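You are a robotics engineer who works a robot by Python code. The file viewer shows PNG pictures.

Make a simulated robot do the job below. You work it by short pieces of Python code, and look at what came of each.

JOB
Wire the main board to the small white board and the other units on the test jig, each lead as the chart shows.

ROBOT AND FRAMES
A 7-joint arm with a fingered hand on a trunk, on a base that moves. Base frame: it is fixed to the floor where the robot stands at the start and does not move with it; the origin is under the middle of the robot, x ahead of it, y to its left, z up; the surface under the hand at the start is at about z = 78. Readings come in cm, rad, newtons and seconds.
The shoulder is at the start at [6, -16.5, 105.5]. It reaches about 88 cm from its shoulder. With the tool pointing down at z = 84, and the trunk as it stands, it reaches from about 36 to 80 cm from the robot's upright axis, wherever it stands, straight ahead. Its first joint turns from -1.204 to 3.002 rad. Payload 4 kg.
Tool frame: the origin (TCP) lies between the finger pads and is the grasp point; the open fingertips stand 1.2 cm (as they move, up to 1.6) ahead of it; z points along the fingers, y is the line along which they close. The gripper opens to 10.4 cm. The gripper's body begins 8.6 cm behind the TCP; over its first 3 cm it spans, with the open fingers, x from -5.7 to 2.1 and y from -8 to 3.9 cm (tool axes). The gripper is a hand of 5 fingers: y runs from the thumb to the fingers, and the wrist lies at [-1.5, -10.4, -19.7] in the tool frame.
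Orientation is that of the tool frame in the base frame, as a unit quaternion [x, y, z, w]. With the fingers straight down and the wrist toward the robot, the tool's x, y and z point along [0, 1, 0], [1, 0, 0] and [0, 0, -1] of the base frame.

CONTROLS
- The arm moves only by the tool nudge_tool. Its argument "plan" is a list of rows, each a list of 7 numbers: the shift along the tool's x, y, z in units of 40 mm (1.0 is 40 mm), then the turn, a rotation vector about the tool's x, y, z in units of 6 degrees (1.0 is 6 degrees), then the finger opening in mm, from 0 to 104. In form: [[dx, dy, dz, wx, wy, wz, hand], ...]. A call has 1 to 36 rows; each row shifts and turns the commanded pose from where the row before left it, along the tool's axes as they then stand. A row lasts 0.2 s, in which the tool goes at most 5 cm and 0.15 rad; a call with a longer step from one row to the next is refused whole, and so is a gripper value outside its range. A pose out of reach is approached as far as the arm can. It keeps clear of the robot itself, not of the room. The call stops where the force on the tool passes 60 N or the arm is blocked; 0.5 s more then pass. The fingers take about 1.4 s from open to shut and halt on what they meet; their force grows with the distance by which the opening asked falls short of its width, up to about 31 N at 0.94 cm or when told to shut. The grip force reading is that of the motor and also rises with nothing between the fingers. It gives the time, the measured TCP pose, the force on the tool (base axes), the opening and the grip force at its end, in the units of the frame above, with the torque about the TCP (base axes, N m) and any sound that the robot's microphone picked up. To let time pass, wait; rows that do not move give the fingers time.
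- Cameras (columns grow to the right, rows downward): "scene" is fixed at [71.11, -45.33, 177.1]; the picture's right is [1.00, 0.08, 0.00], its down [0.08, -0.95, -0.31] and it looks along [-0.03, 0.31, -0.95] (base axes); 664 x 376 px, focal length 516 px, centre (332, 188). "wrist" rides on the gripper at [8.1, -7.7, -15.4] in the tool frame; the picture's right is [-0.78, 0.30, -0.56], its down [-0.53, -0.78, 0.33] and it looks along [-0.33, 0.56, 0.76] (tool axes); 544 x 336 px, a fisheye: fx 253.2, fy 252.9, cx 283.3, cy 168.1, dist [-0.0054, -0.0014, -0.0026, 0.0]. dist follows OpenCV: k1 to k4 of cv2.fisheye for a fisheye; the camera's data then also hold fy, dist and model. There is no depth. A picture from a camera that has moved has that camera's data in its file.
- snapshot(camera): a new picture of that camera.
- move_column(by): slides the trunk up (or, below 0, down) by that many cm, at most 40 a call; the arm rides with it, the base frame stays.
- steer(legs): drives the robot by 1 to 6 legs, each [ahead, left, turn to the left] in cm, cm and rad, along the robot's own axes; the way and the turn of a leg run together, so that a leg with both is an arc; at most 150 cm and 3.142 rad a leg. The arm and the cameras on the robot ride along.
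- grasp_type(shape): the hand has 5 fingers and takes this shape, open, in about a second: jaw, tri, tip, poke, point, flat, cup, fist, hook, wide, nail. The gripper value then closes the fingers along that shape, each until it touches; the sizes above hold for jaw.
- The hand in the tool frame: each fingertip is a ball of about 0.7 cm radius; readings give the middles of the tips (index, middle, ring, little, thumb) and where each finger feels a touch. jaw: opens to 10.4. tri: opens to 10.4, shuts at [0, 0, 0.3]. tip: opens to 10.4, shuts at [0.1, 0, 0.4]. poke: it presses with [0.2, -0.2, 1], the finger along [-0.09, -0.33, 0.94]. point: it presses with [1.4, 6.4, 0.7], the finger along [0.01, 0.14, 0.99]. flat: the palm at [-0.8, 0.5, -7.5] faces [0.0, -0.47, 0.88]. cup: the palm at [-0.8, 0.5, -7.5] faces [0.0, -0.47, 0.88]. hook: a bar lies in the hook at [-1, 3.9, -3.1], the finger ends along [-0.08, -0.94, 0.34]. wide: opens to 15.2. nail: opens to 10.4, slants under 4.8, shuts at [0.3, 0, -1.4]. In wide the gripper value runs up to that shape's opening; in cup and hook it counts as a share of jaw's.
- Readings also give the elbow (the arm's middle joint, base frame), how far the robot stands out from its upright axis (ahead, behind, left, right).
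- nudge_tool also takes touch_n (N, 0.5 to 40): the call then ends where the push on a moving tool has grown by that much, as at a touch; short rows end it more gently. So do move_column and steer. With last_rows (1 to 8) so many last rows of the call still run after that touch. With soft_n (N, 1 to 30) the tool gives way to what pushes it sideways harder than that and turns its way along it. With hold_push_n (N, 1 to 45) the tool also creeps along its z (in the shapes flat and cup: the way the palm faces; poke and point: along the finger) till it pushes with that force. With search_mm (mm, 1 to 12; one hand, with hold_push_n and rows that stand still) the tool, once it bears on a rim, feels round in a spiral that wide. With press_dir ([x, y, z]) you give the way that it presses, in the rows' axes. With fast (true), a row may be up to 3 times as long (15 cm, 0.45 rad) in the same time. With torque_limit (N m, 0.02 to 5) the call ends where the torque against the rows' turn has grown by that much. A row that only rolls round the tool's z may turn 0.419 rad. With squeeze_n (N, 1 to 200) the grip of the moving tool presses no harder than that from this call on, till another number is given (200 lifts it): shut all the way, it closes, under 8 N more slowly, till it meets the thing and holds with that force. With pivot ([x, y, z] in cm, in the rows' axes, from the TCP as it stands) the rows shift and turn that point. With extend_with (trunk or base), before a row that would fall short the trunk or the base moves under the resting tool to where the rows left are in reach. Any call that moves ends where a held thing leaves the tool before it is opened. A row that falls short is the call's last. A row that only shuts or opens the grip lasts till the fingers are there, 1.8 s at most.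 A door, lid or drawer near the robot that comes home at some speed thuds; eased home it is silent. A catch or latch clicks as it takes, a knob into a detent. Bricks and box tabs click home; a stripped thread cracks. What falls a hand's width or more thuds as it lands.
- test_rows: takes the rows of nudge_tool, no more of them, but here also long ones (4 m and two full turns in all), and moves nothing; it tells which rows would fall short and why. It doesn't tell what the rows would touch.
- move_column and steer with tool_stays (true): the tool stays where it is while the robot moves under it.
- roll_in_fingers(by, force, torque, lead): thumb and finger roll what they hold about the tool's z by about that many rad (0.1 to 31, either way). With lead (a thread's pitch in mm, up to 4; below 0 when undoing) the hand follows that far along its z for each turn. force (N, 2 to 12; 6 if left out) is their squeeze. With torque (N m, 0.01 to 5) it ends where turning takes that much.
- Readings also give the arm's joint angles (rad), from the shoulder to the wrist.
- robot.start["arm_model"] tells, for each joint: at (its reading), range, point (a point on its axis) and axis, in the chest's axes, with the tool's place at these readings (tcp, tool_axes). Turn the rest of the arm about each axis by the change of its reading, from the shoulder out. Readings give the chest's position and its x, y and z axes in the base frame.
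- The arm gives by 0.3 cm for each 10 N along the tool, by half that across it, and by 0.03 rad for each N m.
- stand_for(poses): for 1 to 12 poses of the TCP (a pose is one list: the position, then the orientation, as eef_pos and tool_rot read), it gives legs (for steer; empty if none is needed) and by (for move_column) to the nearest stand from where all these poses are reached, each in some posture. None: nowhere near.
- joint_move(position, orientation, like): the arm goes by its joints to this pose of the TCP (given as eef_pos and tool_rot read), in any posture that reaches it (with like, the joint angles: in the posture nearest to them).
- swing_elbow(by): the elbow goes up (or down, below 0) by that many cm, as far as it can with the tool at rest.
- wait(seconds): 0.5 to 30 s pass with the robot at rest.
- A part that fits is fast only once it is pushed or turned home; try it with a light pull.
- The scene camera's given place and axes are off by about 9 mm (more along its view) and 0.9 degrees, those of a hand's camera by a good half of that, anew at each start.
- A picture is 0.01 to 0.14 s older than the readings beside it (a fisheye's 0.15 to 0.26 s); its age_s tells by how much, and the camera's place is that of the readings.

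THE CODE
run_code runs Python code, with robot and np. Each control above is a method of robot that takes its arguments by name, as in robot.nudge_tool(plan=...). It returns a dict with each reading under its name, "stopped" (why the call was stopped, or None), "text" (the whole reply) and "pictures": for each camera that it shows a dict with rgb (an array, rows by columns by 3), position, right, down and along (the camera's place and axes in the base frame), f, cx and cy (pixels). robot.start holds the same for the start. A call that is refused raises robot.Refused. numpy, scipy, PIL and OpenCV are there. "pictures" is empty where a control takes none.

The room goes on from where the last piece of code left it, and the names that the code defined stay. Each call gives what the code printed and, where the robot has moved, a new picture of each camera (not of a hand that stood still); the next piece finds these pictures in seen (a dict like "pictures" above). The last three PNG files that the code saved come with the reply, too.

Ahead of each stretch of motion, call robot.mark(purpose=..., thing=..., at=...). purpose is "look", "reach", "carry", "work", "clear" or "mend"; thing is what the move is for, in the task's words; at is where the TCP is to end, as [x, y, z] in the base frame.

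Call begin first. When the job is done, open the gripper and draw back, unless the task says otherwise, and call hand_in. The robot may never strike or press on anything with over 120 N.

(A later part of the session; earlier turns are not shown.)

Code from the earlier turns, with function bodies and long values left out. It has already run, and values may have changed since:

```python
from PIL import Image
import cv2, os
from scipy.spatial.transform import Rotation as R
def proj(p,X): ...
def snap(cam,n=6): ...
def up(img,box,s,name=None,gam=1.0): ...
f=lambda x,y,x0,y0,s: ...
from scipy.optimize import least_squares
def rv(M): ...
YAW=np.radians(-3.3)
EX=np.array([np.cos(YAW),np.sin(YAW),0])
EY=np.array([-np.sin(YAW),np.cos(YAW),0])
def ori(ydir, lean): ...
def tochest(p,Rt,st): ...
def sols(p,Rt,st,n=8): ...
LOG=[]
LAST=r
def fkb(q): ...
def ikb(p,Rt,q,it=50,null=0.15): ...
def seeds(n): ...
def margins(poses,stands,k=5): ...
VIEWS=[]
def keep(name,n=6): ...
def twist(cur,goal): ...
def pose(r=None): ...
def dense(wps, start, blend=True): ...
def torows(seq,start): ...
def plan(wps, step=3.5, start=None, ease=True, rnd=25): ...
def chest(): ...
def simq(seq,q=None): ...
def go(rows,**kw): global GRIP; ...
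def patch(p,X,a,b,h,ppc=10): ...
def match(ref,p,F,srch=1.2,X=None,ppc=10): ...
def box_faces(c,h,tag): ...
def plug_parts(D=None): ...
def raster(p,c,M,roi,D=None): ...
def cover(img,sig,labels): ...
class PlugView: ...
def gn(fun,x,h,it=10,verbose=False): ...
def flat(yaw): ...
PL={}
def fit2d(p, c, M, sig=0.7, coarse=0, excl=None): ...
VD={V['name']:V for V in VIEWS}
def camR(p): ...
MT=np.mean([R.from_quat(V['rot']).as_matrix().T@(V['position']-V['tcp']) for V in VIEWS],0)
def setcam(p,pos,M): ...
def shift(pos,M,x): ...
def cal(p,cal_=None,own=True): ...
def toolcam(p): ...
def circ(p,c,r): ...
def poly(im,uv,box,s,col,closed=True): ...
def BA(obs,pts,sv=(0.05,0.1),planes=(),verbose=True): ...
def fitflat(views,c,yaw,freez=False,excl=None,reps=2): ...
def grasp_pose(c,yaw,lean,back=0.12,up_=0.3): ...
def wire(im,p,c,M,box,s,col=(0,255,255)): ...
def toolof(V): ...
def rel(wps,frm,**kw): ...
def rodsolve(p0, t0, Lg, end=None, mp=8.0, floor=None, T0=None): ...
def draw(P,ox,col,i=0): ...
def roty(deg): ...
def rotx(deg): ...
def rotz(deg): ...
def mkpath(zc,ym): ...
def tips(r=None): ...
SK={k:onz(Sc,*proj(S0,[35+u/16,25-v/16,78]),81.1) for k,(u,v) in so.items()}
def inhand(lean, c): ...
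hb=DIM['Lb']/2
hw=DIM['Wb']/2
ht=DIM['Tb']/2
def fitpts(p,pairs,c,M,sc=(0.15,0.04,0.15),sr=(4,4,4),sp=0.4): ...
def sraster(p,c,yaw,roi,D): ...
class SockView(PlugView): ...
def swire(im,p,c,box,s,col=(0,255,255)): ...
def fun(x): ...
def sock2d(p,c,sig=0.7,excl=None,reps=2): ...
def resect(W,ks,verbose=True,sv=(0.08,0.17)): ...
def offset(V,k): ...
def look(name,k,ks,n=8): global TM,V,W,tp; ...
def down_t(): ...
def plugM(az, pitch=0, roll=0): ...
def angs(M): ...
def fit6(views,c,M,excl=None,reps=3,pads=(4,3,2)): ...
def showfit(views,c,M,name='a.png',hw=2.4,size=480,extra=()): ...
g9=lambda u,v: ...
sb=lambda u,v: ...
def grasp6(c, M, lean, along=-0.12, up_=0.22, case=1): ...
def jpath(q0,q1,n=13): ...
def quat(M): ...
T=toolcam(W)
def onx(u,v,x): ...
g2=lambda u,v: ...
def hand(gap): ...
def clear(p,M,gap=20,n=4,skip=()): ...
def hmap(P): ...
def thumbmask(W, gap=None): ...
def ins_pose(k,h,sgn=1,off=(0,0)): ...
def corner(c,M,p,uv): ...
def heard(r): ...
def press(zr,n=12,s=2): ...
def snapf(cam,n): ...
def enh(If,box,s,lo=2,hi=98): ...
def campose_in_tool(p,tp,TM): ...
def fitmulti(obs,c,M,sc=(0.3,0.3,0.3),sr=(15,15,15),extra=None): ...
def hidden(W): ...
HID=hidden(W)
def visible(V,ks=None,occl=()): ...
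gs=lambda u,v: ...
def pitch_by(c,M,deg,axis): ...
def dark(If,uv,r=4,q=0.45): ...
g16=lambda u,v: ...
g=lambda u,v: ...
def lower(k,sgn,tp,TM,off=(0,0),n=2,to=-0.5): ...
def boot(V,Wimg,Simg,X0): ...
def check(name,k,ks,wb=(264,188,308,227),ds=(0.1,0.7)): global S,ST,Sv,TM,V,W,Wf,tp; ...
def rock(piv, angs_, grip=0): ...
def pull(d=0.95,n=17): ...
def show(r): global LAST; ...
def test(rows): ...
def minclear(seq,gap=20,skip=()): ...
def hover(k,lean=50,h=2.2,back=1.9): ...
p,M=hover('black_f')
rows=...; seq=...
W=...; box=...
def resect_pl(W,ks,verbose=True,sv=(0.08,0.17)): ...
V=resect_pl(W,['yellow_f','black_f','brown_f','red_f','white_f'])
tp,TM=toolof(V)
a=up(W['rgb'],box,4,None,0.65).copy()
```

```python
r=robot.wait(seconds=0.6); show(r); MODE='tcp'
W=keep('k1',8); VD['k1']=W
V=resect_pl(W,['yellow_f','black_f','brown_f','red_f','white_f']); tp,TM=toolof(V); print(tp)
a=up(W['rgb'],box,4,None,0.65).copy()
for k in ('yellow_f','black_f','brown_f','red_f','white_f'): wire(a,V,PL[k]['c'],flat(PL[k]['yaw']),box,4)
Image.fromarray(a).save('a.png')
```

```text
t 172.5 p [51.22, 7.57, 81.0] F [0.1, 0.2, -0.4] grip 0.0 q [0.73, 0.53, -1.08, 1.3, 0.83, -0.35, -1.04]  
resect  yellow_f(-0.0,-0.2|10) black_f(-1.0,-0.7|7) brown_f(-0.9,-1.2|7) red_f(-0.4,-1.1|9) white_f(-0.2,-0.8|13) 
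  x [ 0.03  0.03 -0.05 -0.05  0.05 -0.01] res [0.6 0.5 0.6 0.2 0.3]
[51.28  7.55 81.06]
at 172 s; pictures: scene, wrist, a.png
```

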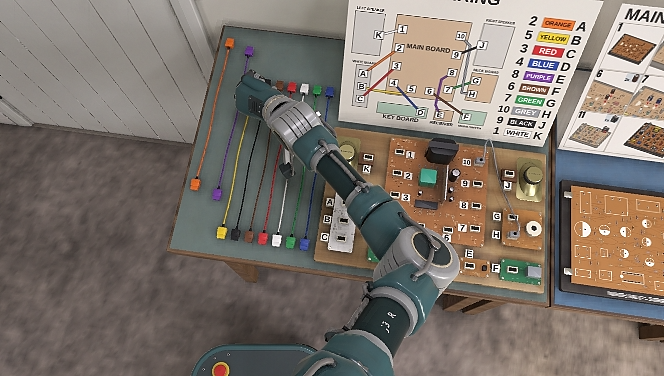

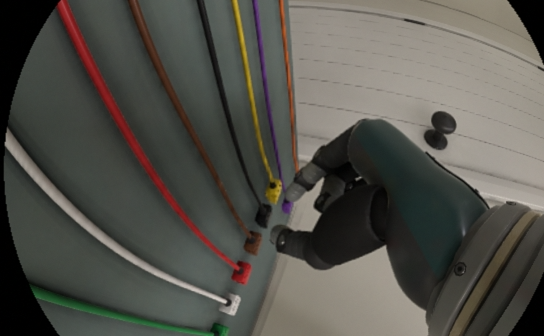

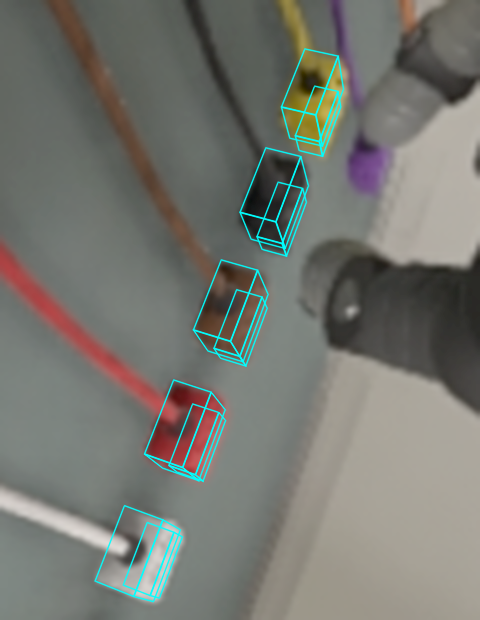

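```python
STILL=lambda g_,n=3:[[0,0,0,0,0,0,g_]]*n
def slide_in(c,yaw,tp,TM,lean=50,gap=22,back=1.9,along=-0.17,hi=0.33,case=1):
    Mp=flat(yaw); pa,M=grasp6(c,Mp,lean,along-back,hi+0.05,case); pb,_=grasp6(c,Mp,lean,along,hi,case); pc,_=grasp6(c,Mp,lean,along,-0.25,case)
    rows=rel([(pa,M,gap),(pb,M,gap)],(tp,TM),step=0.5,ease=False,rnd=2)+STILL(gap,1)+plan([(pc,M,gap)],start=(pb,M,gap),step=0.15,ease=False)[0]
    r=go(rows,touch_n=2.2); d=pose()[0]-pb; print('end vs plan: along %.2f side %.2f z %.2f'%(d@Mp[:,0],d@Mp[:,1],d[2]), 'rows',len(rows),(r['stopped'] or '')[:18]); return r
r=slide_in(PL['black_f']['c'],PL['black_f']['yaw'],tp,TM); tips()
W=keep('k2',8); a=up(W['rgb'],(245,165,325,275),6,None,0.6); Image.fromarray(a).save('a.png')
```

```text
t 175.6 p [51.2, 9.55, 78.96] F [-0.9, -0.1, 0.8] grip 0.0 q [0.8, 0.48, -1.2, 1.14, 0.99, -0.24, -1.14]  STOP stopped in row 13: the force on the tool changed by as much 
end vs plan: along 0.17 side -0.04 z -0.22 rows 14 stopped in row 13:
tips [0.06, 1.83, 0.38] [0.03, -1.87, 0.3] touch [None, None, None, None, [-0.59, -2.1, 1.09]]
at 176 s; pictures: scene, wrist, a.png
```

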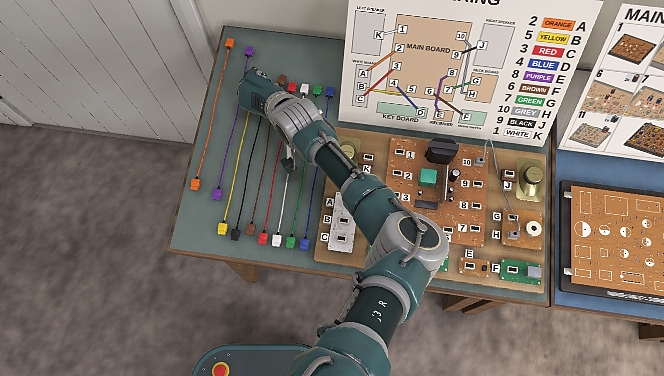

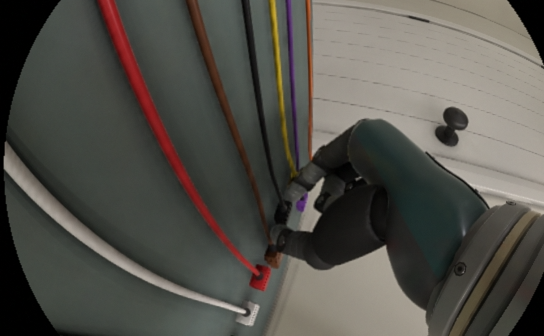

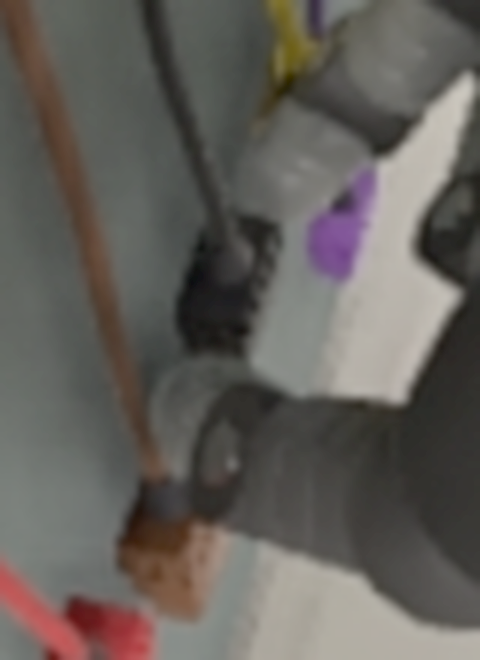

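```python
r=go([[0,0,0,0,0,0,0]],squeeze_n=11); tips()
pG,MG=pose(); cH=MG.T@(PL['black_f']['c']-pG); MH=MG.T@flat(PL['black_f']['yaw']); print(cH)
robot.mark(purpose='carry',thing='black lead',at=[95.2,-9.9,84])
r=go(plan([(pG+[0,-0.3,2.5],MG,0)],step=0.9)[0]+STILL(0)); tips()
Wf=snapf('wrist',14); wb=(264,188,308,232); a=enh(Wf,wb,11); b=a.copy(); wire(b,T,cH,MH,wb,11); Image.fromarray(np.hstack([a,b])).save('a.png')
nearb=PL['black_n']['c']
rows,seq=plan([((51,3,93),ori(-EX,35),0),((50.5,-9,105),ori(-EX,10),0),((51,-15,112),rotz(-15)@ori(-EX,0),0),((70,-17,112),ori(EY,-8),0),((78.5,-17,110.5),ori(EY,-8),0)],step=3,rnd=30); print(len(rows),test(rows))
o=simq(seq); print([round(float(x[2]),1) if x[1]<.5 else -1 for x in o[::2]],o[-1][0])
```

```text
t 176.6 p [51.19, 9.55, 78.96] F [-0.1, -0.3, 0.5] grip 5.0 q [0.8, 0.48, -1.2, 1.14, 0.99, -0.24, -1.14]  
tips [-0.03, 1.35, 0.37] [-0.01, -1.26, 0.32] touch [[0.07, 1.05, 0.42], None, None, None, [0.01, -0.77, 0.28]]
[0.11 0.01 0.47]
t 178.4 p [51.23, 9.16, 81.48] F [-0.4, -0.7, -0.3] grip 5.7 q [0.79, 0.51, -1.13, 1.24, 0.9, -0.32, -1.07]  
tips [-0.03, 1.35, 0.37] [-0.01, -1.26, 0.32] touch [[-0.06, 0.82, 0.43], None, None, None, [0.02, -0.71, 0.34]]
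32 True
[0.9, 1.0, 0.9, 0.8, 0.7, 0.6, 0.5, 0.4, 0.4, 0.3, 0.2, 0.2, 0.1, 0.1, 0.1, 0.2] [ 1.16  1.73 -1.    2.31  1.35 -1.1   0.87]
at 178 s; pictures: scene, wrist, a.png
```

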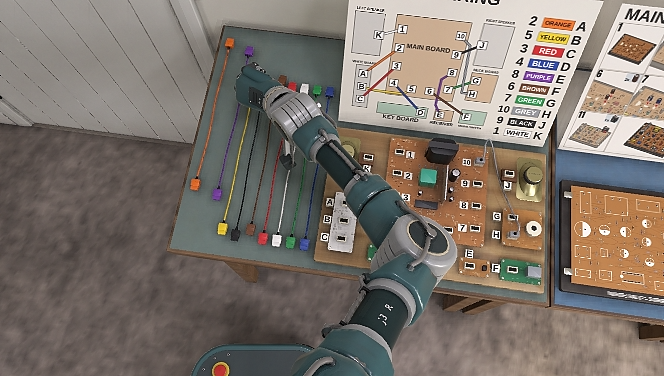

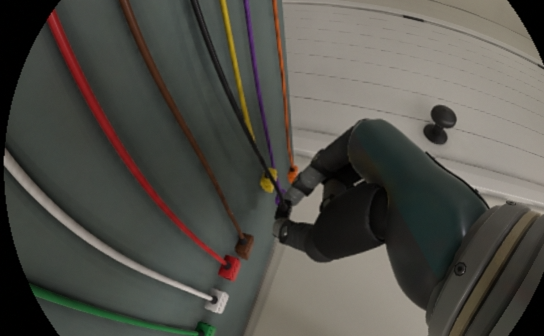

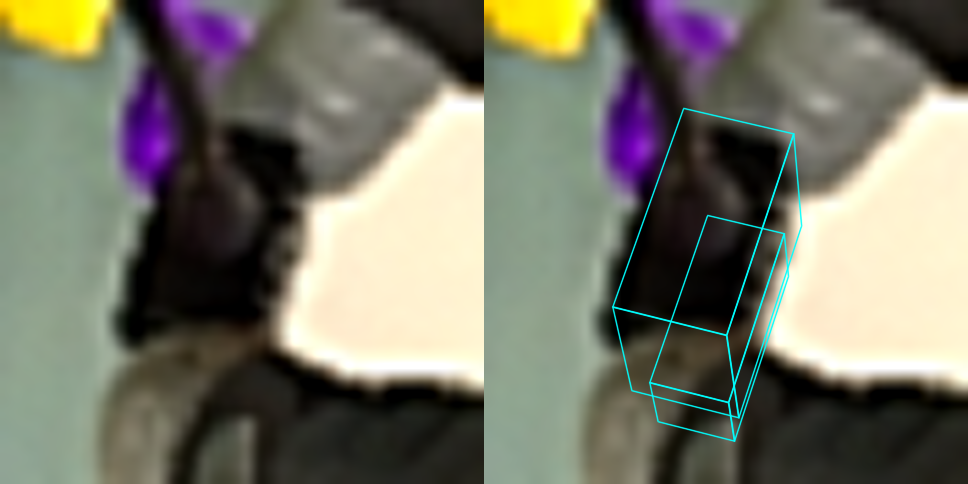

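```python
st=(*LAST['chest position'][:2],LAST['robot x, y, heading'][2],LAST['chest position'][2])
for y in (-11.5,-13,-15.3,-17.5,-20,-22.5):
    cc=np.array([74.0,y,79.95]); d=SK['9']-cc; az=np.degrees(np.arctan2(d[1],d[0]))+180; s='%.1f az%.0f d%.0f '%(y,az,np.hypot(*d[:2]))
    for case,l in ((1,48),(2,45)):
        pp,MM=grasp6(cc,plugM(az,12),l,case=case); cl=[v for v in clear(pp,MM,20,5) if not(v[1]=='jig' and v[0]>0.3)]; so_=sols(pp,MM,st,6)
        s+=' | c%d %s m%.2f'%(case,cl[0],so_[0][1] if so_ else -1)
    print(s)
```

```text
-11.5 az185 d21  | c1 (1.02, 'fly', 'cam') m0.24 | c2 (0.37, 'S2', 'lit') m0.87
-13.0 az189 d21  | c1 (0.92, 'main', 'idx') m0.24 | c2 (0.7, 'S3', 'rng') m0.51
-15.3 az195 d22  | c1 (0.4, 'whiteb', 'thbtip') m0.26 | c2 (0.34, 'whiteb', 'idxtip') m0.85
-17.5 az201 d23  | c1 (0.37, 'whiteb', 'thbtip') m0.26 | c2 (0.31, 'whiteb', 'idxtip') m0.84
-20.0 az206 d24  | c1 (0.36, 'whiteb', 'thbtip') m0.29 | c2 (0.3, 'whiteb', 'idxtip') m0.74
-22.5 az212 d25  | c1 (-0.82, 'keyb', 'idxtip') m0.26 | c2 (-0.81, 'keyb', 'thbtip') m0.80
at 178 s; pictures: none, as the robot has not moved
```

```python
rows,seq=plan([((51,3,93),ori(-EX,35),0),((50.5,-8,105),ori(-EX,10),0),((51,-13,112.5),rotz(-15)@ori(-EX,0),0),((68,-13,113.5),ori(EY,-8),0),((79,-13.7,112.3),ori(EY,-8),0)],step=3,rnd=30)
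if test(rows):
    r=go(rows+STILL(0,4)); r=robot.wait(seconds=1.5); show(r); tips()
    W=keep('k3',6); S=snap('scene',2); a=up(W['rgb'],(150,170,330,320),4,None,0.7); b=up(S['rgb'],(320,140,420,240),6); Image.fromarray(np.hstack([a,b])).save('a.png')
```

```text
t 185.7 p [78.78, -13.68, 112.51] F [-0.1, -0.6, -0.2] grip 4.7 q [0.98, 1.61, -0.73, 2.2, 1.37, -1.22, 0.84]  
t 187.5 p [78.78, -13.67, 112.52] F [-0.3, -0.4, 0.0] grip 4.8 q [0.98, 1.61, -0.73, 2.2, 1.37, -1.22, 0.84]  
tips [0.17, 1.34, 0.4] [0.09, -1.24, 0.3] touch [[0.1, 0.99, 0.46], None, None, None, [0.14, -0.64, 0.29]]
at 190 s; pictures: scene, wrist, a.png
```

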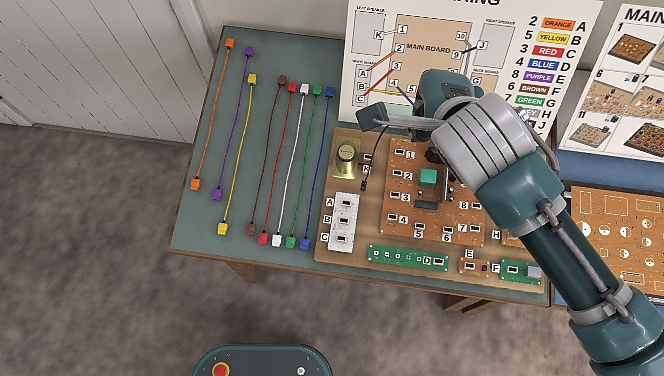

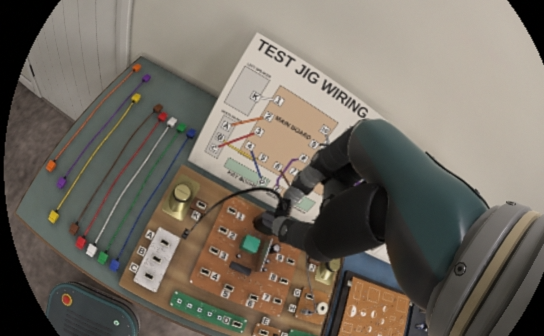

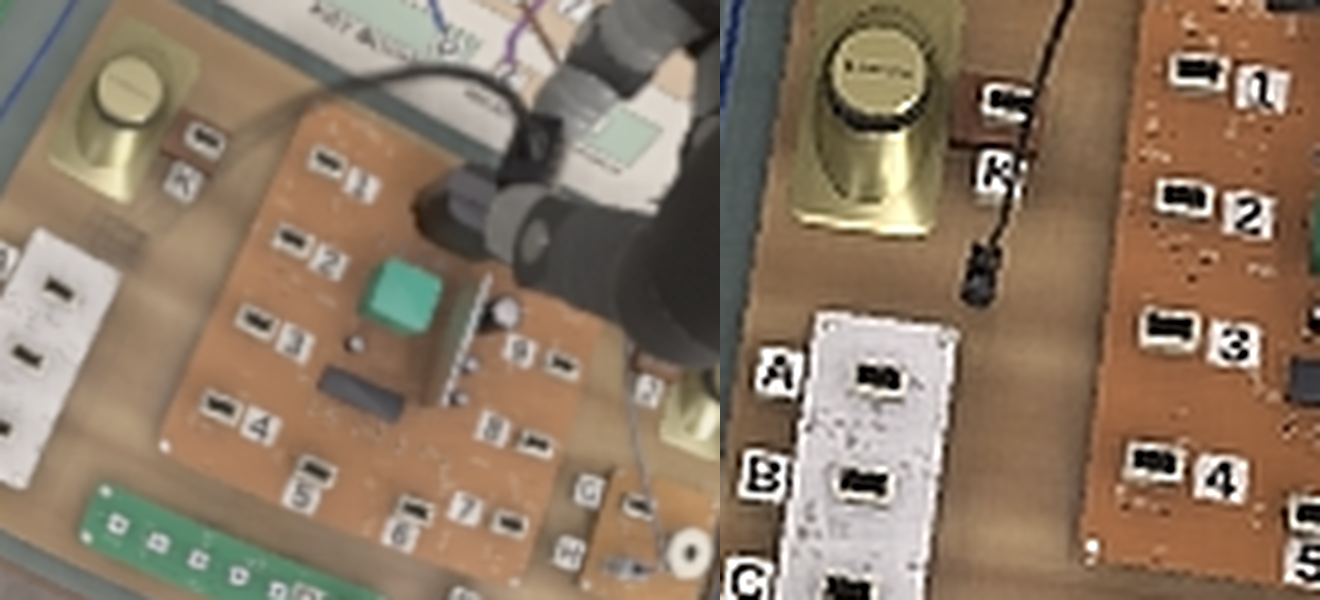

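```python
cH=cH+np.array([0.04,-0.03,0.08])
p,M=ins_pose('9',3.0,1); print(M[:,1])
rows,seq=plan([((79.8,-13.8,108.3),ori(EY,-8),0),((86,-12.5,103),ori(rotz(-20)@EY,-14),0),((92.5,-10.5,95),roty(-18)@rotz(30)@M,0),(p+[0,0,2],M,0),(p,M,0)],step=2.2,rnd=20)
o=simq(seq); print(len(rows),[round(float(x[2]),1) if x[1]<.5 else -1 for x in o[::2]],o[-1][0],minclear(seq,16))
if test(rows):
    r=go(rows+STILL(0)); tips()
    S=snap('scene',2); W=keep('k4',6); b=up(S['rgb'],(335,130,530,250),6); Wf=snapf('wrist',14); a=enh(Wf,wb,720/44); wire(a,T,cH,MH,wb,720/44); Image.fromarray(np.hstack([a[:720],b])).save('a.png')
```

```text
[ 1.   -0.06 -0.  ]
29 [0.3, 0.3, 0.3, 0.4, 0.4, 0.4, 0.3, 0.4, 0.4, 0.4, 0.4, 0.2, 0.2, 0.1, 0.1] [ 0.46  1.35 -1.1   1.87  0.18 -1.27  2.94] (3.4, 'capB', 'thbtip', 28)
t 196.9 p [95.1, -9.89, 85.73] F [0.7, 0.0, 0.1] grip 5.2 q [0.74, 1.37, -1.43, 1.88, 0.2, -1.26, 3.02]  
tips [0.17, 1.34, 0.4] [-0.1, -1.38, 0.26] touch [[-0.03, 0.95, 0.39], None, None, None, [-0.12, -0.67, 0.3]]
at 197 s; pictures: scene, wrist, a.png
```

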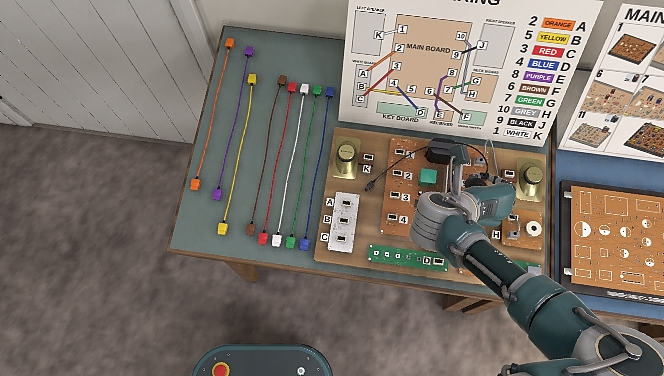

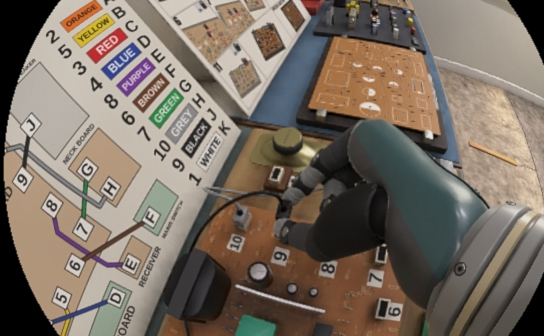

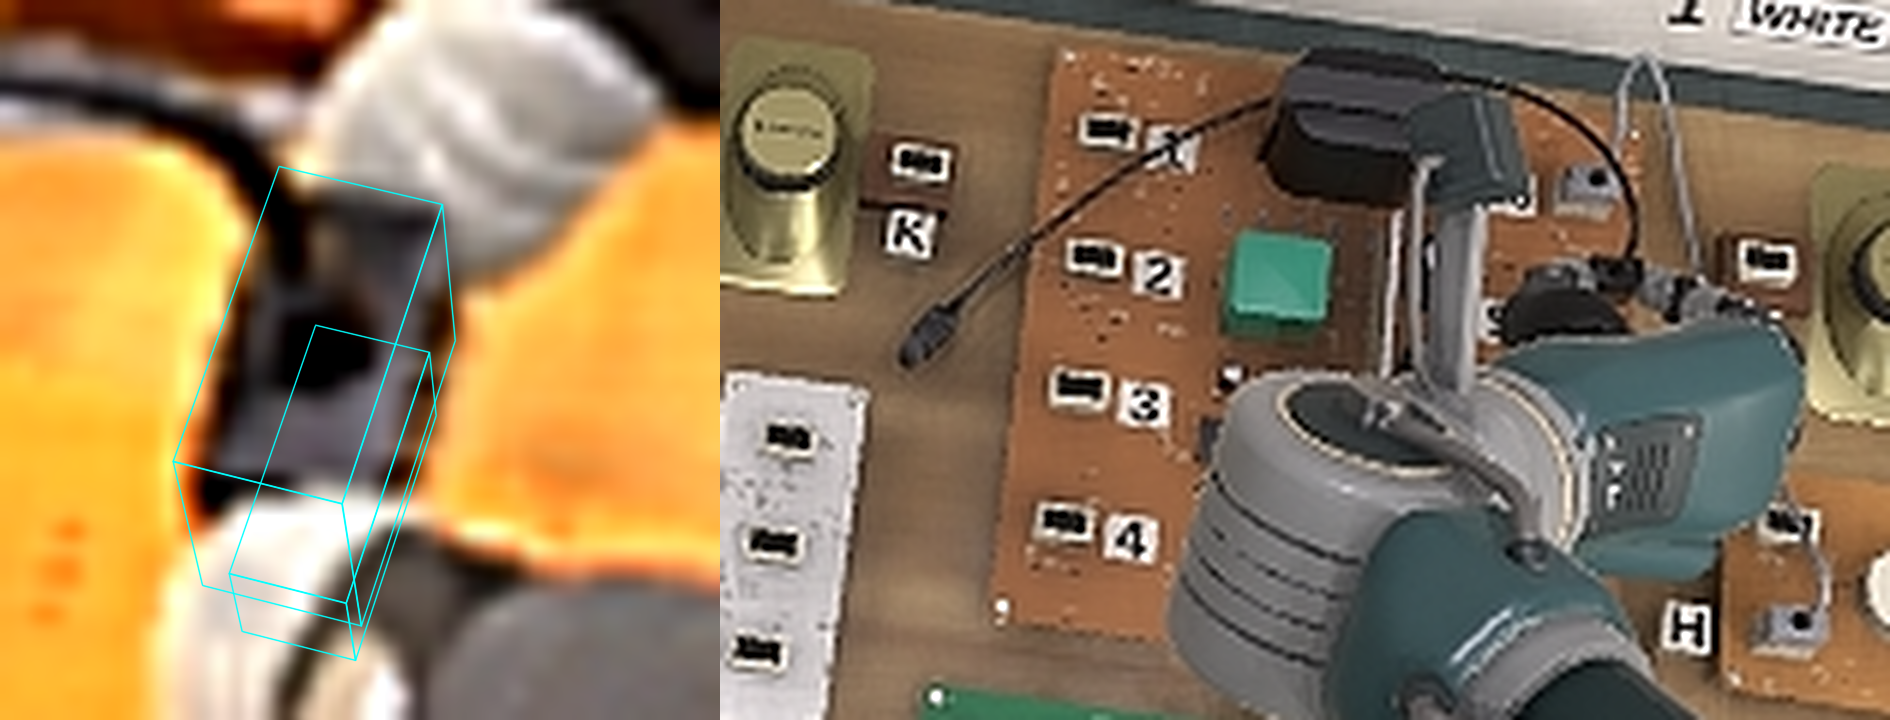

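```python
print(LAST['elbow']); r=robot.swing_elbow(by=-8); show(r); print(r['elbow']); tips()
W=keep('k5',6); VD['k5']=W; S=snap('scene',2); Sv=cal(S); print(visible(cal(W,own=False))); Wf=snapf('wrist',20)
def enh(If,box,s,lo=1,hi=99,gam=1.0,sat=1.4):
    x0,y0,x1,y1=box; c=If[y0-4:y1+4,x0-4:x1+4].astype(np.float32); c=c+0.8*(c-cv2.GaussianBlur(c,(0,0),1.0)); c=c[4:-4,4:-4]
    L=c.mean(2,keepdims=True); c=L+(c-L)*sat; a,b=np.percentile(L,[lo,hi]); c=np.clip((c-a*0.7)/(b*1.15-a*0.7),0,1)**gam
    return (255*np.clip(cv2.resize(c,None,fx=s,fy=s,interpolation=cv2.INTER_CUBIC),0,1)).astype(np.uint8)
wb=(266,192,302,228); a=enh(Wf,wb,18,gam=0.7); u,v=proj(Sv,pose()[0]).astype(int); bx=(u-12,v-14,u+12,v+10); print(bx); b=up(S['rgb'],bx,27,None,0.7)
Image.fromarray(np.hstack([a,b])).save('a.png')
```

```text
[99.21, -44.67, 118.44]
t 198.8 p [94.95, -9.89, 85.74] F [-0.7, -0.2, -0.4] grip 4.9 q [-0.08, 1.17, -0.38, 1.88, 0.08, -1.31, 2.68]  
[97.65, -50.11, 110.21]
tips [0.17, 1.34, 0.4] [-0.1, -1.38, 0.26] touch [[0.0, 0.9, 0.39], None, None, None, [-0.01, -0.69, 0.27]]
['6', 'J']
(np.int64(470), np.int64(162), np.int64(494), np.int64(186))
at 199 s; pictures: scene, wrist, a.png
```

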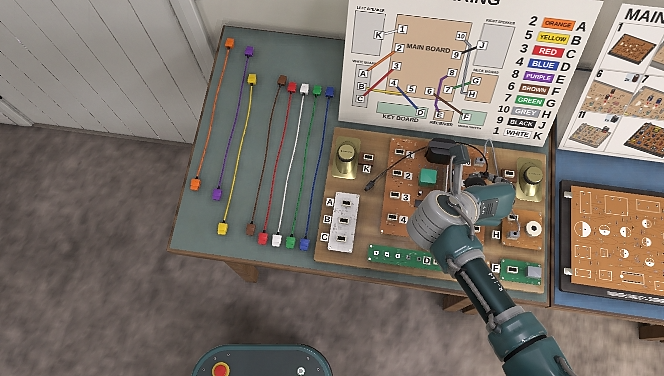

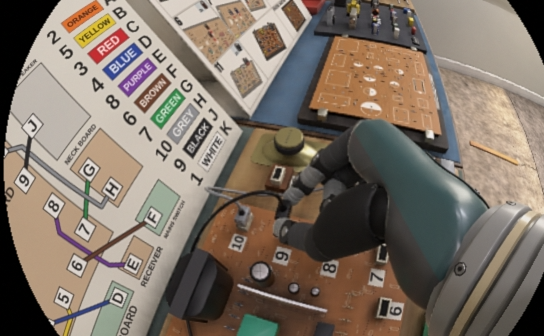

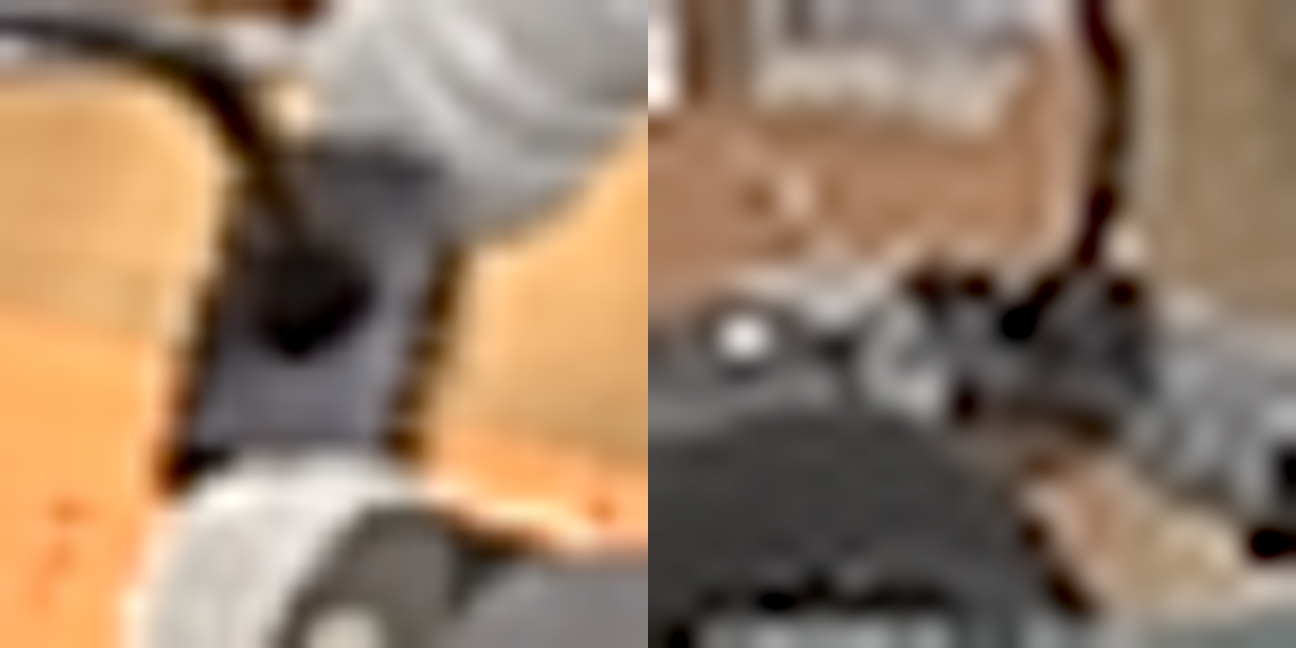

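```python
import inspect
print(pose(), cH, MH)
```

```text
(array([94.95, -9.89, 85.74]), array([[ 0.05,  1.  ,  0.03],
       [ 0.77, -0.06,  0.64],
       [ 0.64, -0.01, -0.77]])) [ 0.15 -0.02  0.55] [[-0.64  0.   -0.77]
 [ 0.    1.   -0.  ]
 [ 0.77 -0.   -0.64]]
at 199 s; pictures: none, as the robot has not moved
```

```python
W=keep('k6',6); S=snap('scene',3)
Image.fromarray(cv2.resize(W['rgb'],None,fx=2,fy=2,interpolation=cv2.INTER_CUBIC)).save('b.png')
Image.fromarray(up(S['rgb'],(150,0,664,376),2.4)).save('c.png')
Wf=snapf('wrist',16)
wb=(266,192,302,228); a1=enh(Wf,wb,18); a2=a1.copy(); wire(a2,T,cH,MH,wb,18)
Image.fromarray(np.hstack([a1,a2])).save('a.png')
tips()
```

```text
tips [0.17, 1.34, 0.4] [-0.1, -1.38, 0.26] touch [[0.0, 0.9, 0.39], None, None, None, [-0.01, -0.69, 0.27]]
at 199 s; pictures: b.png, c.png, a.png
```

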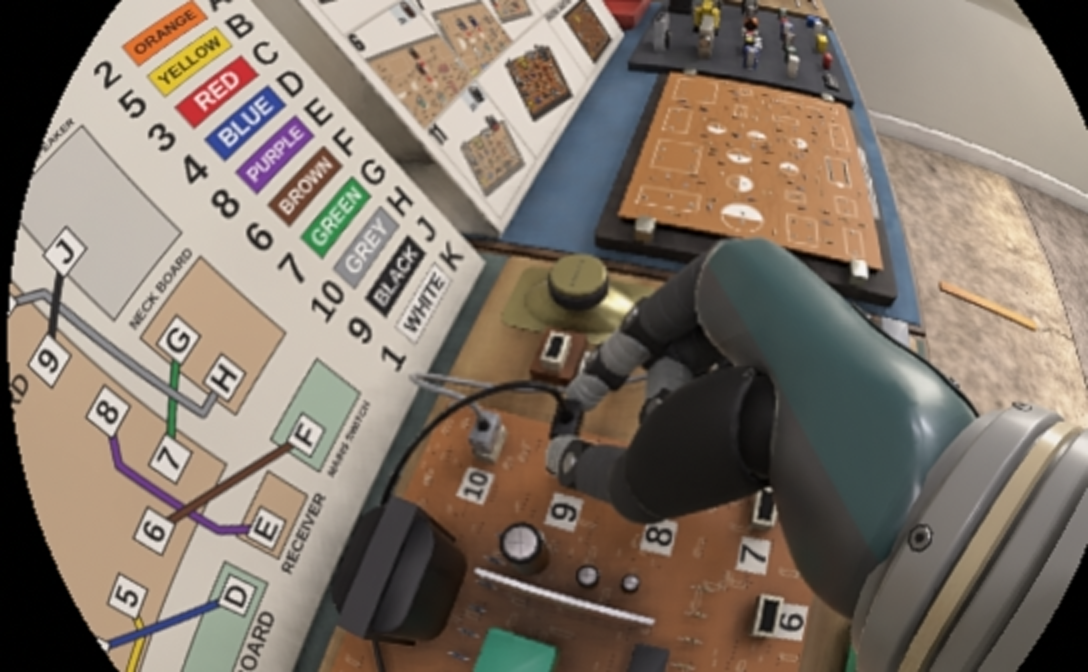

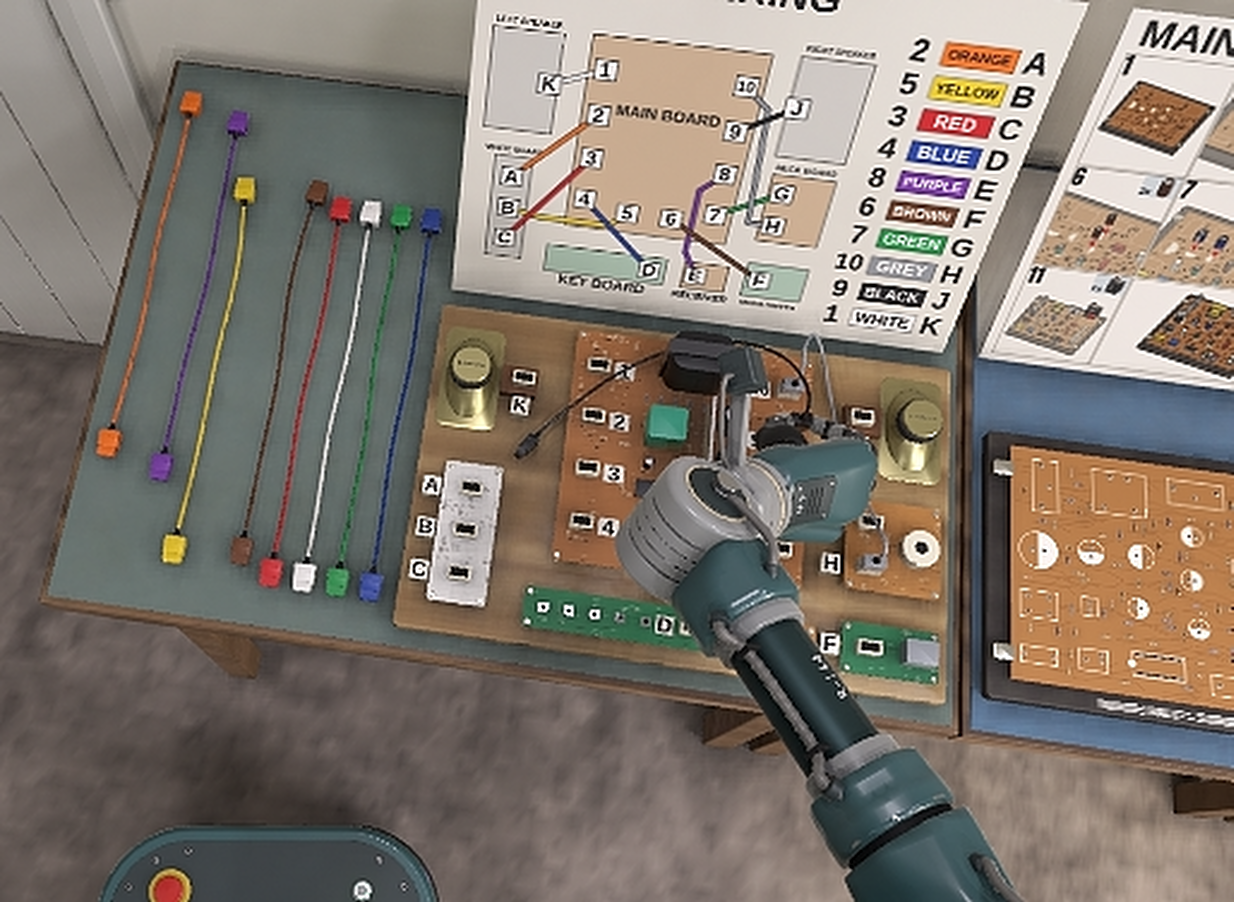

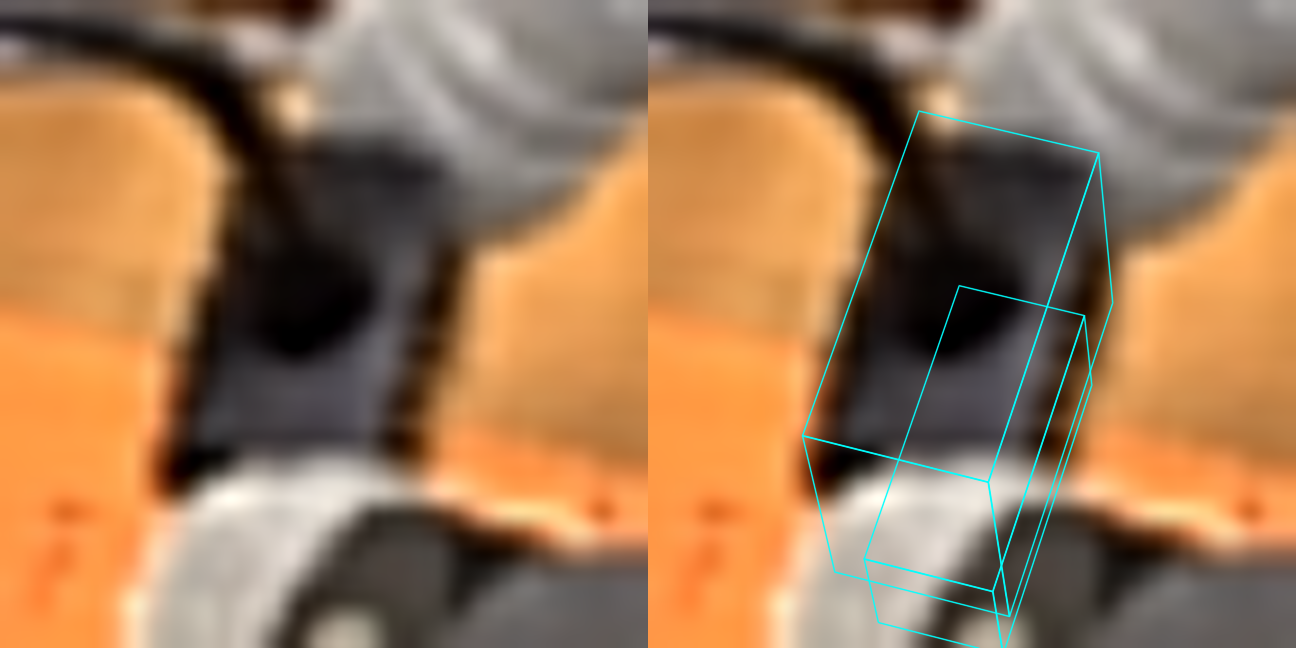

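```python
C4=[(-hb,i*hw,j*ht) for i in(-1,1) for j in(-1,1)]
for P in C4: print(P,(proj(T,cH+MH@np.array(P))-wb[:2]+.5)*18)
pts={'tl':(243,132),'tr':(440,158),'bl':(170,445),'br':(370,478)}
pairs=[]
for P in C4:
    uv=(proj(T,cH+MH@np.array(P))-wb[:2]+.5)*18
    k=min(pts,key=lambda k:np.linalg.norm(np.array(pts[k])-uv)); pairs.append((P,f(*pts[k],*wb[:2],18)))
c2,M2=fitpts(T,pairs,cH,MH,sc=(0.1,0.05,0.1),sr=(8,3,5))
a2=a1.copy(); wire(a2,T,c2,M2,wb,18)
# fit6 too
try:
    Tw=dict(T); Tw['rgb']=W['rgb']
    print(c2,M2)
except Exception as e: print(e)
Image.fromarray(np.hstack([a1,a2])).save('a.png')
V=resect(W,['6','J']); tp,TM=offset(V,'9')
cH0,MH0=cH.copy(),MH.copy(); cH,MH=c2,M2; tp,TM=offset(V,'9')
```

```text
(-0.695, -0.8, -0.4) [154.53 435.68]
(-0.695, -0.8, 0.4) [340.32 482.17]
(-0.695, 0.8, -0.4) [271.02 111.09]
(-0.695, 0.8, 0.4) [450.67 152.85]
fit [ 0.07 -0.04 -0.   -6.4   0.71 -3.8 ] res 0.4352338055816176
[ 0.11 -0.06  0.61] [[-0.63  0.05 -0.77]
 [-0.06  0.99  0.11]
 [ 0.77  0.12 -0.62]]
resect  6(1.0,1.4|16) J(0.4,0.4|10) 
  x [-0.02 -0.03  0.11  0.07 -0.07 -0.02] res [0.2 0.1]
nose tip - socket (ex,ey,z): -0.12 0.11 2.85  nose lean x -0.4 y 0.0 yaw 0.1  tool-reading [ 0.09  0.07 -0.06]
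nose tip - socket (ex,ey,z): -0.26 0.13 2.78  nose lean x -4.2 y 0.5 yaw 6.5  tool-reading [ 0.09  0.07 -0.06]
at 199 s; pictures: a.png
```

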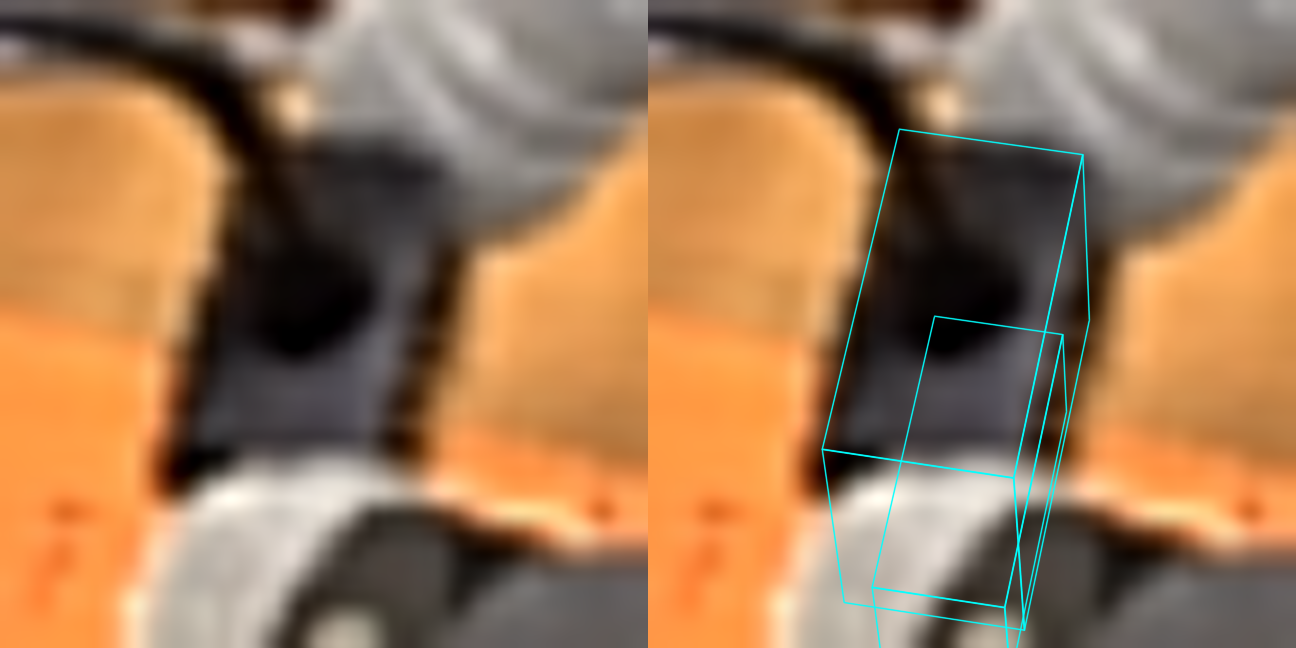

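```python
def tipsM(M,r=None):
    r=r or LAST; w=np.array(r['fingertips'][0])-np.array(r['fingertips'][4]); w/=np.linalg.norm(w)
    j=np.argmax(np.abs(w@M)); s=np.sign(w@M[:,j]); a=np.cross(M[:,j]*s,w); return R.from_rotvec(a).as_matrix()@M
M3=tipsM(MH0); print(M3)
c3,M3b=fitpts(T,pairs,cH0,M3,sc=(0.06,0.05,0.1),sr=(1,1,1))
a2=a1.copy(); wire(a2,T,c3,M3b,wb,18); Image.fromarray(np.hstack([a1,a2])).save('a.png')
cH,MH=c3,M3b; print(cH); tp,TM=offset(V,'9')
print('tips mid',(np.array(LAST['fingertips'][0])+LAST['fingertips'][4])/2)
```

```text
[[-0.64  0.1  -0.76]
 [ 0.02  0.99  0.11]
 [ 0.77  0.05 -0.64]]
fit [ 0.03 -0.02  0.01  0.11  0.14 -1.  ] res 0.6153413645880619
[ 0.13 -0.04  0.57]
nose tip - socket (ex,ey,z): -0.13 0.11 2.82  nose lean x -0.2 y 0.1 yaw 6.2  tool-reading [ 0.09  0.07 -0.06]
tips mid [ 0.04 -0.02  0.33]
at 199 s; pictures: a.png
```

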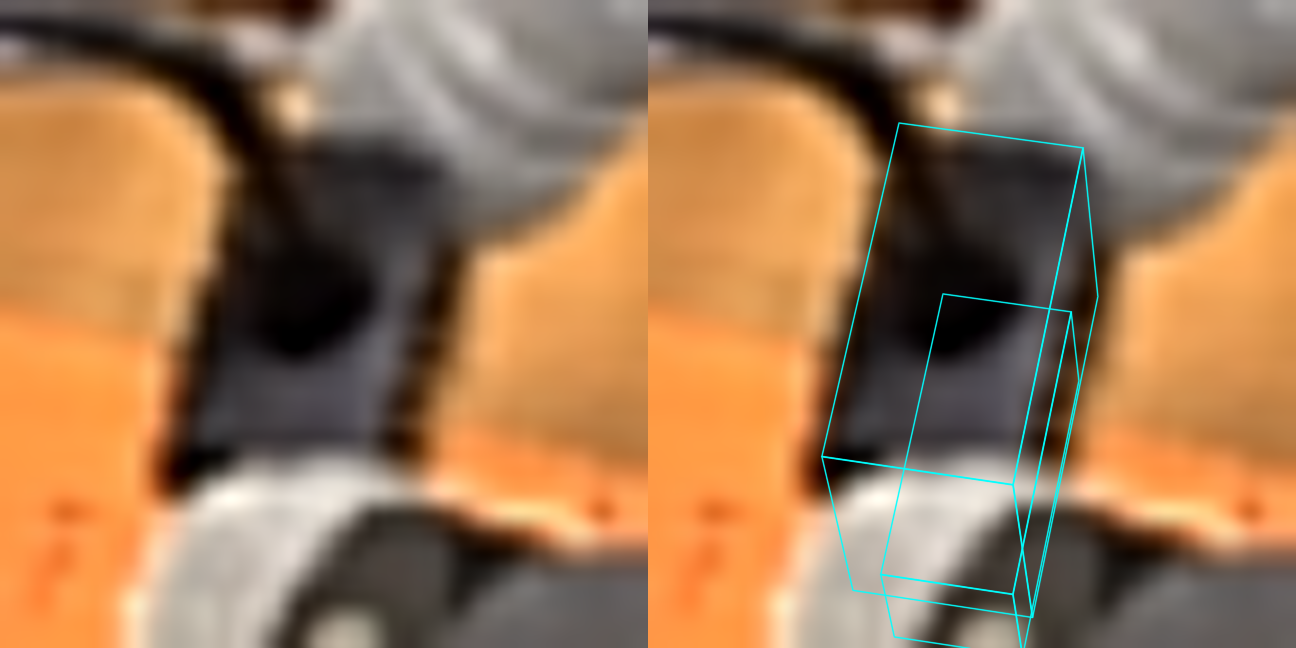

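```python
robot.mark(purpose='carry',thing='black lead plug into socket 9',at=list(map(float,ins_pose('9',0)[0])))
def lower2(k,sgn,tp,TM,off=(0,0),n=3,to=-0.6,sq=13,h0=0.35):
    p,M=ins_pose(k,h0,sgn,off); p2,_=ins_pose(k,to,sgn,off)
    rows=rel([(p,M,0)],(tp,TM),step=0.5,ease=False)+[[0,0,0,0,0,0,0]]+plan([(p2,M,0)],start=(p,M,0),step=0.1,ease=False)[0]
    z0=pose()[0][2]-tp[2]; r=go(rows,touch_n=n,squeeze_n=sq); zr=ins_pose(k,0,sgn)[0][2]+z0
    print('depth %.2f'%(pose()[0][2]-zr),heard(r)); return zr
print(clear(*ins_pose('9',-0.7),20))
zr=lower2('9',1,tp,TM,(0,0.02)); tips()
check('k7','9',['6','J'])
```

```text
[(0.49, 'S9', 'idxtip'), (1.07, 'capB', 'thb'), (1.51, 'main', 'idx'), (1.68, 'S8', 'rng')]
t 202.4 p [95.13, -9.99, 82.82] F [-0.1, 0.0, 1.9] grip 13.4 q [-0.03, 1.04, -0.41, 1.79, 0.01, -1.38, 2.7]  STOP stopped in row 16: the force on the tool changed by as much 
depth -0.10 []
tips [0.09, 1.23, 0.46] [-0.08, -1.11, 0.35] touch [[0.08, 0.95, 0.41], None, None, None, [0.0, -0.66, 0.35]]
nose tip - socket (ex,ey,z): 0.09 0.03 -0.04  nose lean x 0.0 y 0.4 yaw -0.3  tool-reading [ 0.07  0.08 -0.  ]
at 203 s; pictures: scene, wrist, a.png
```

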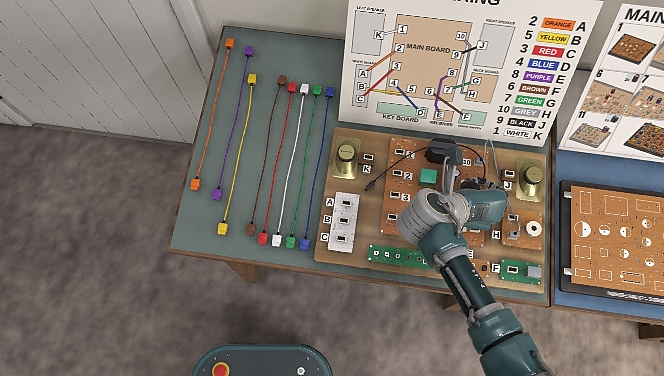

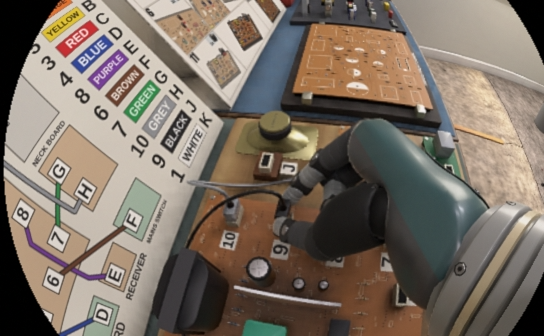

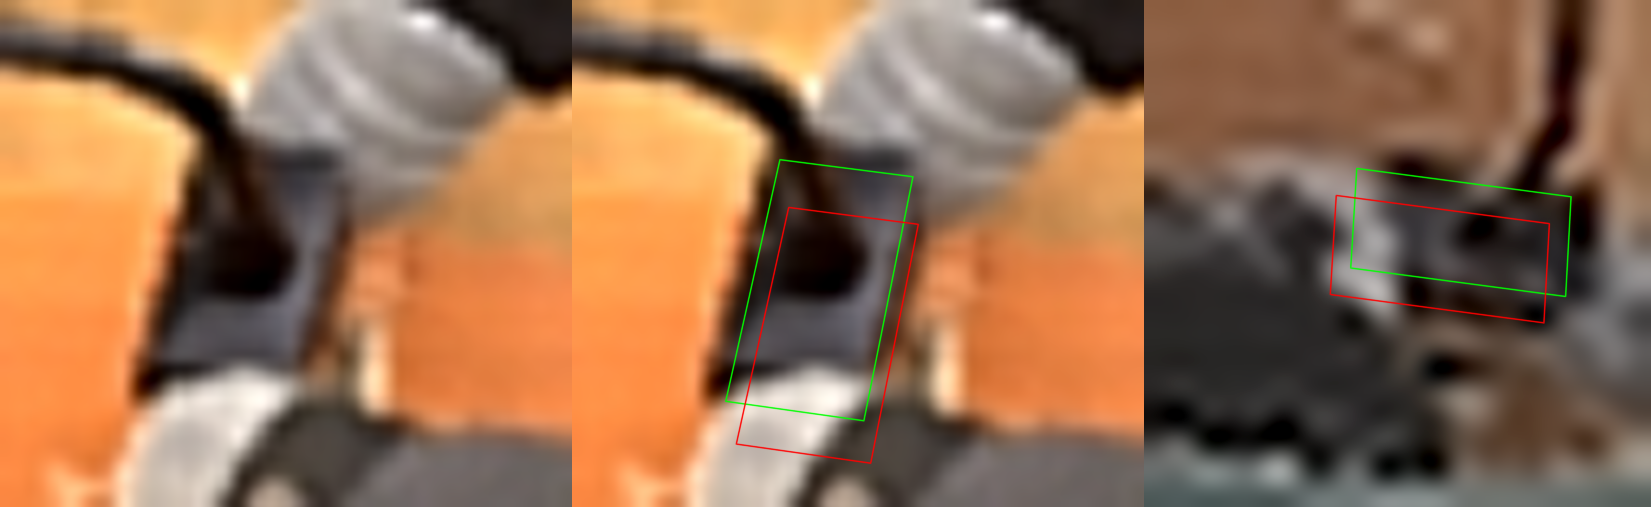

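```python
Wf=snapf('wrist',20); wb=(266,192,302,228)
def enh0(If,box,s,gam=0.7,top=99):
    x0,y0,x1,y1=box; c=If[y0:y1,x0:x1].astype(np.float32); c=np.clip(c/np.percentile(c,top),0,1)**gam
    return (255*np.clip(cv2.resize(c,None,fx=s,fy=s,interpolation=cv2.INTER_CUBIC),0,1)).astype(np.uint8)
a0=enh0(VD['k5']['rgb'],wb,15,0.6); a1=enh0(Wf,wb,15,0.6); a2=a1.copy(); wire(a2,T,cH,tipsM(MH),wb,15)
Image.fromarray(np.hstack([a0,a1,a2])).save('a.png')
```

```text
at 203 s; pictures: a.png
```

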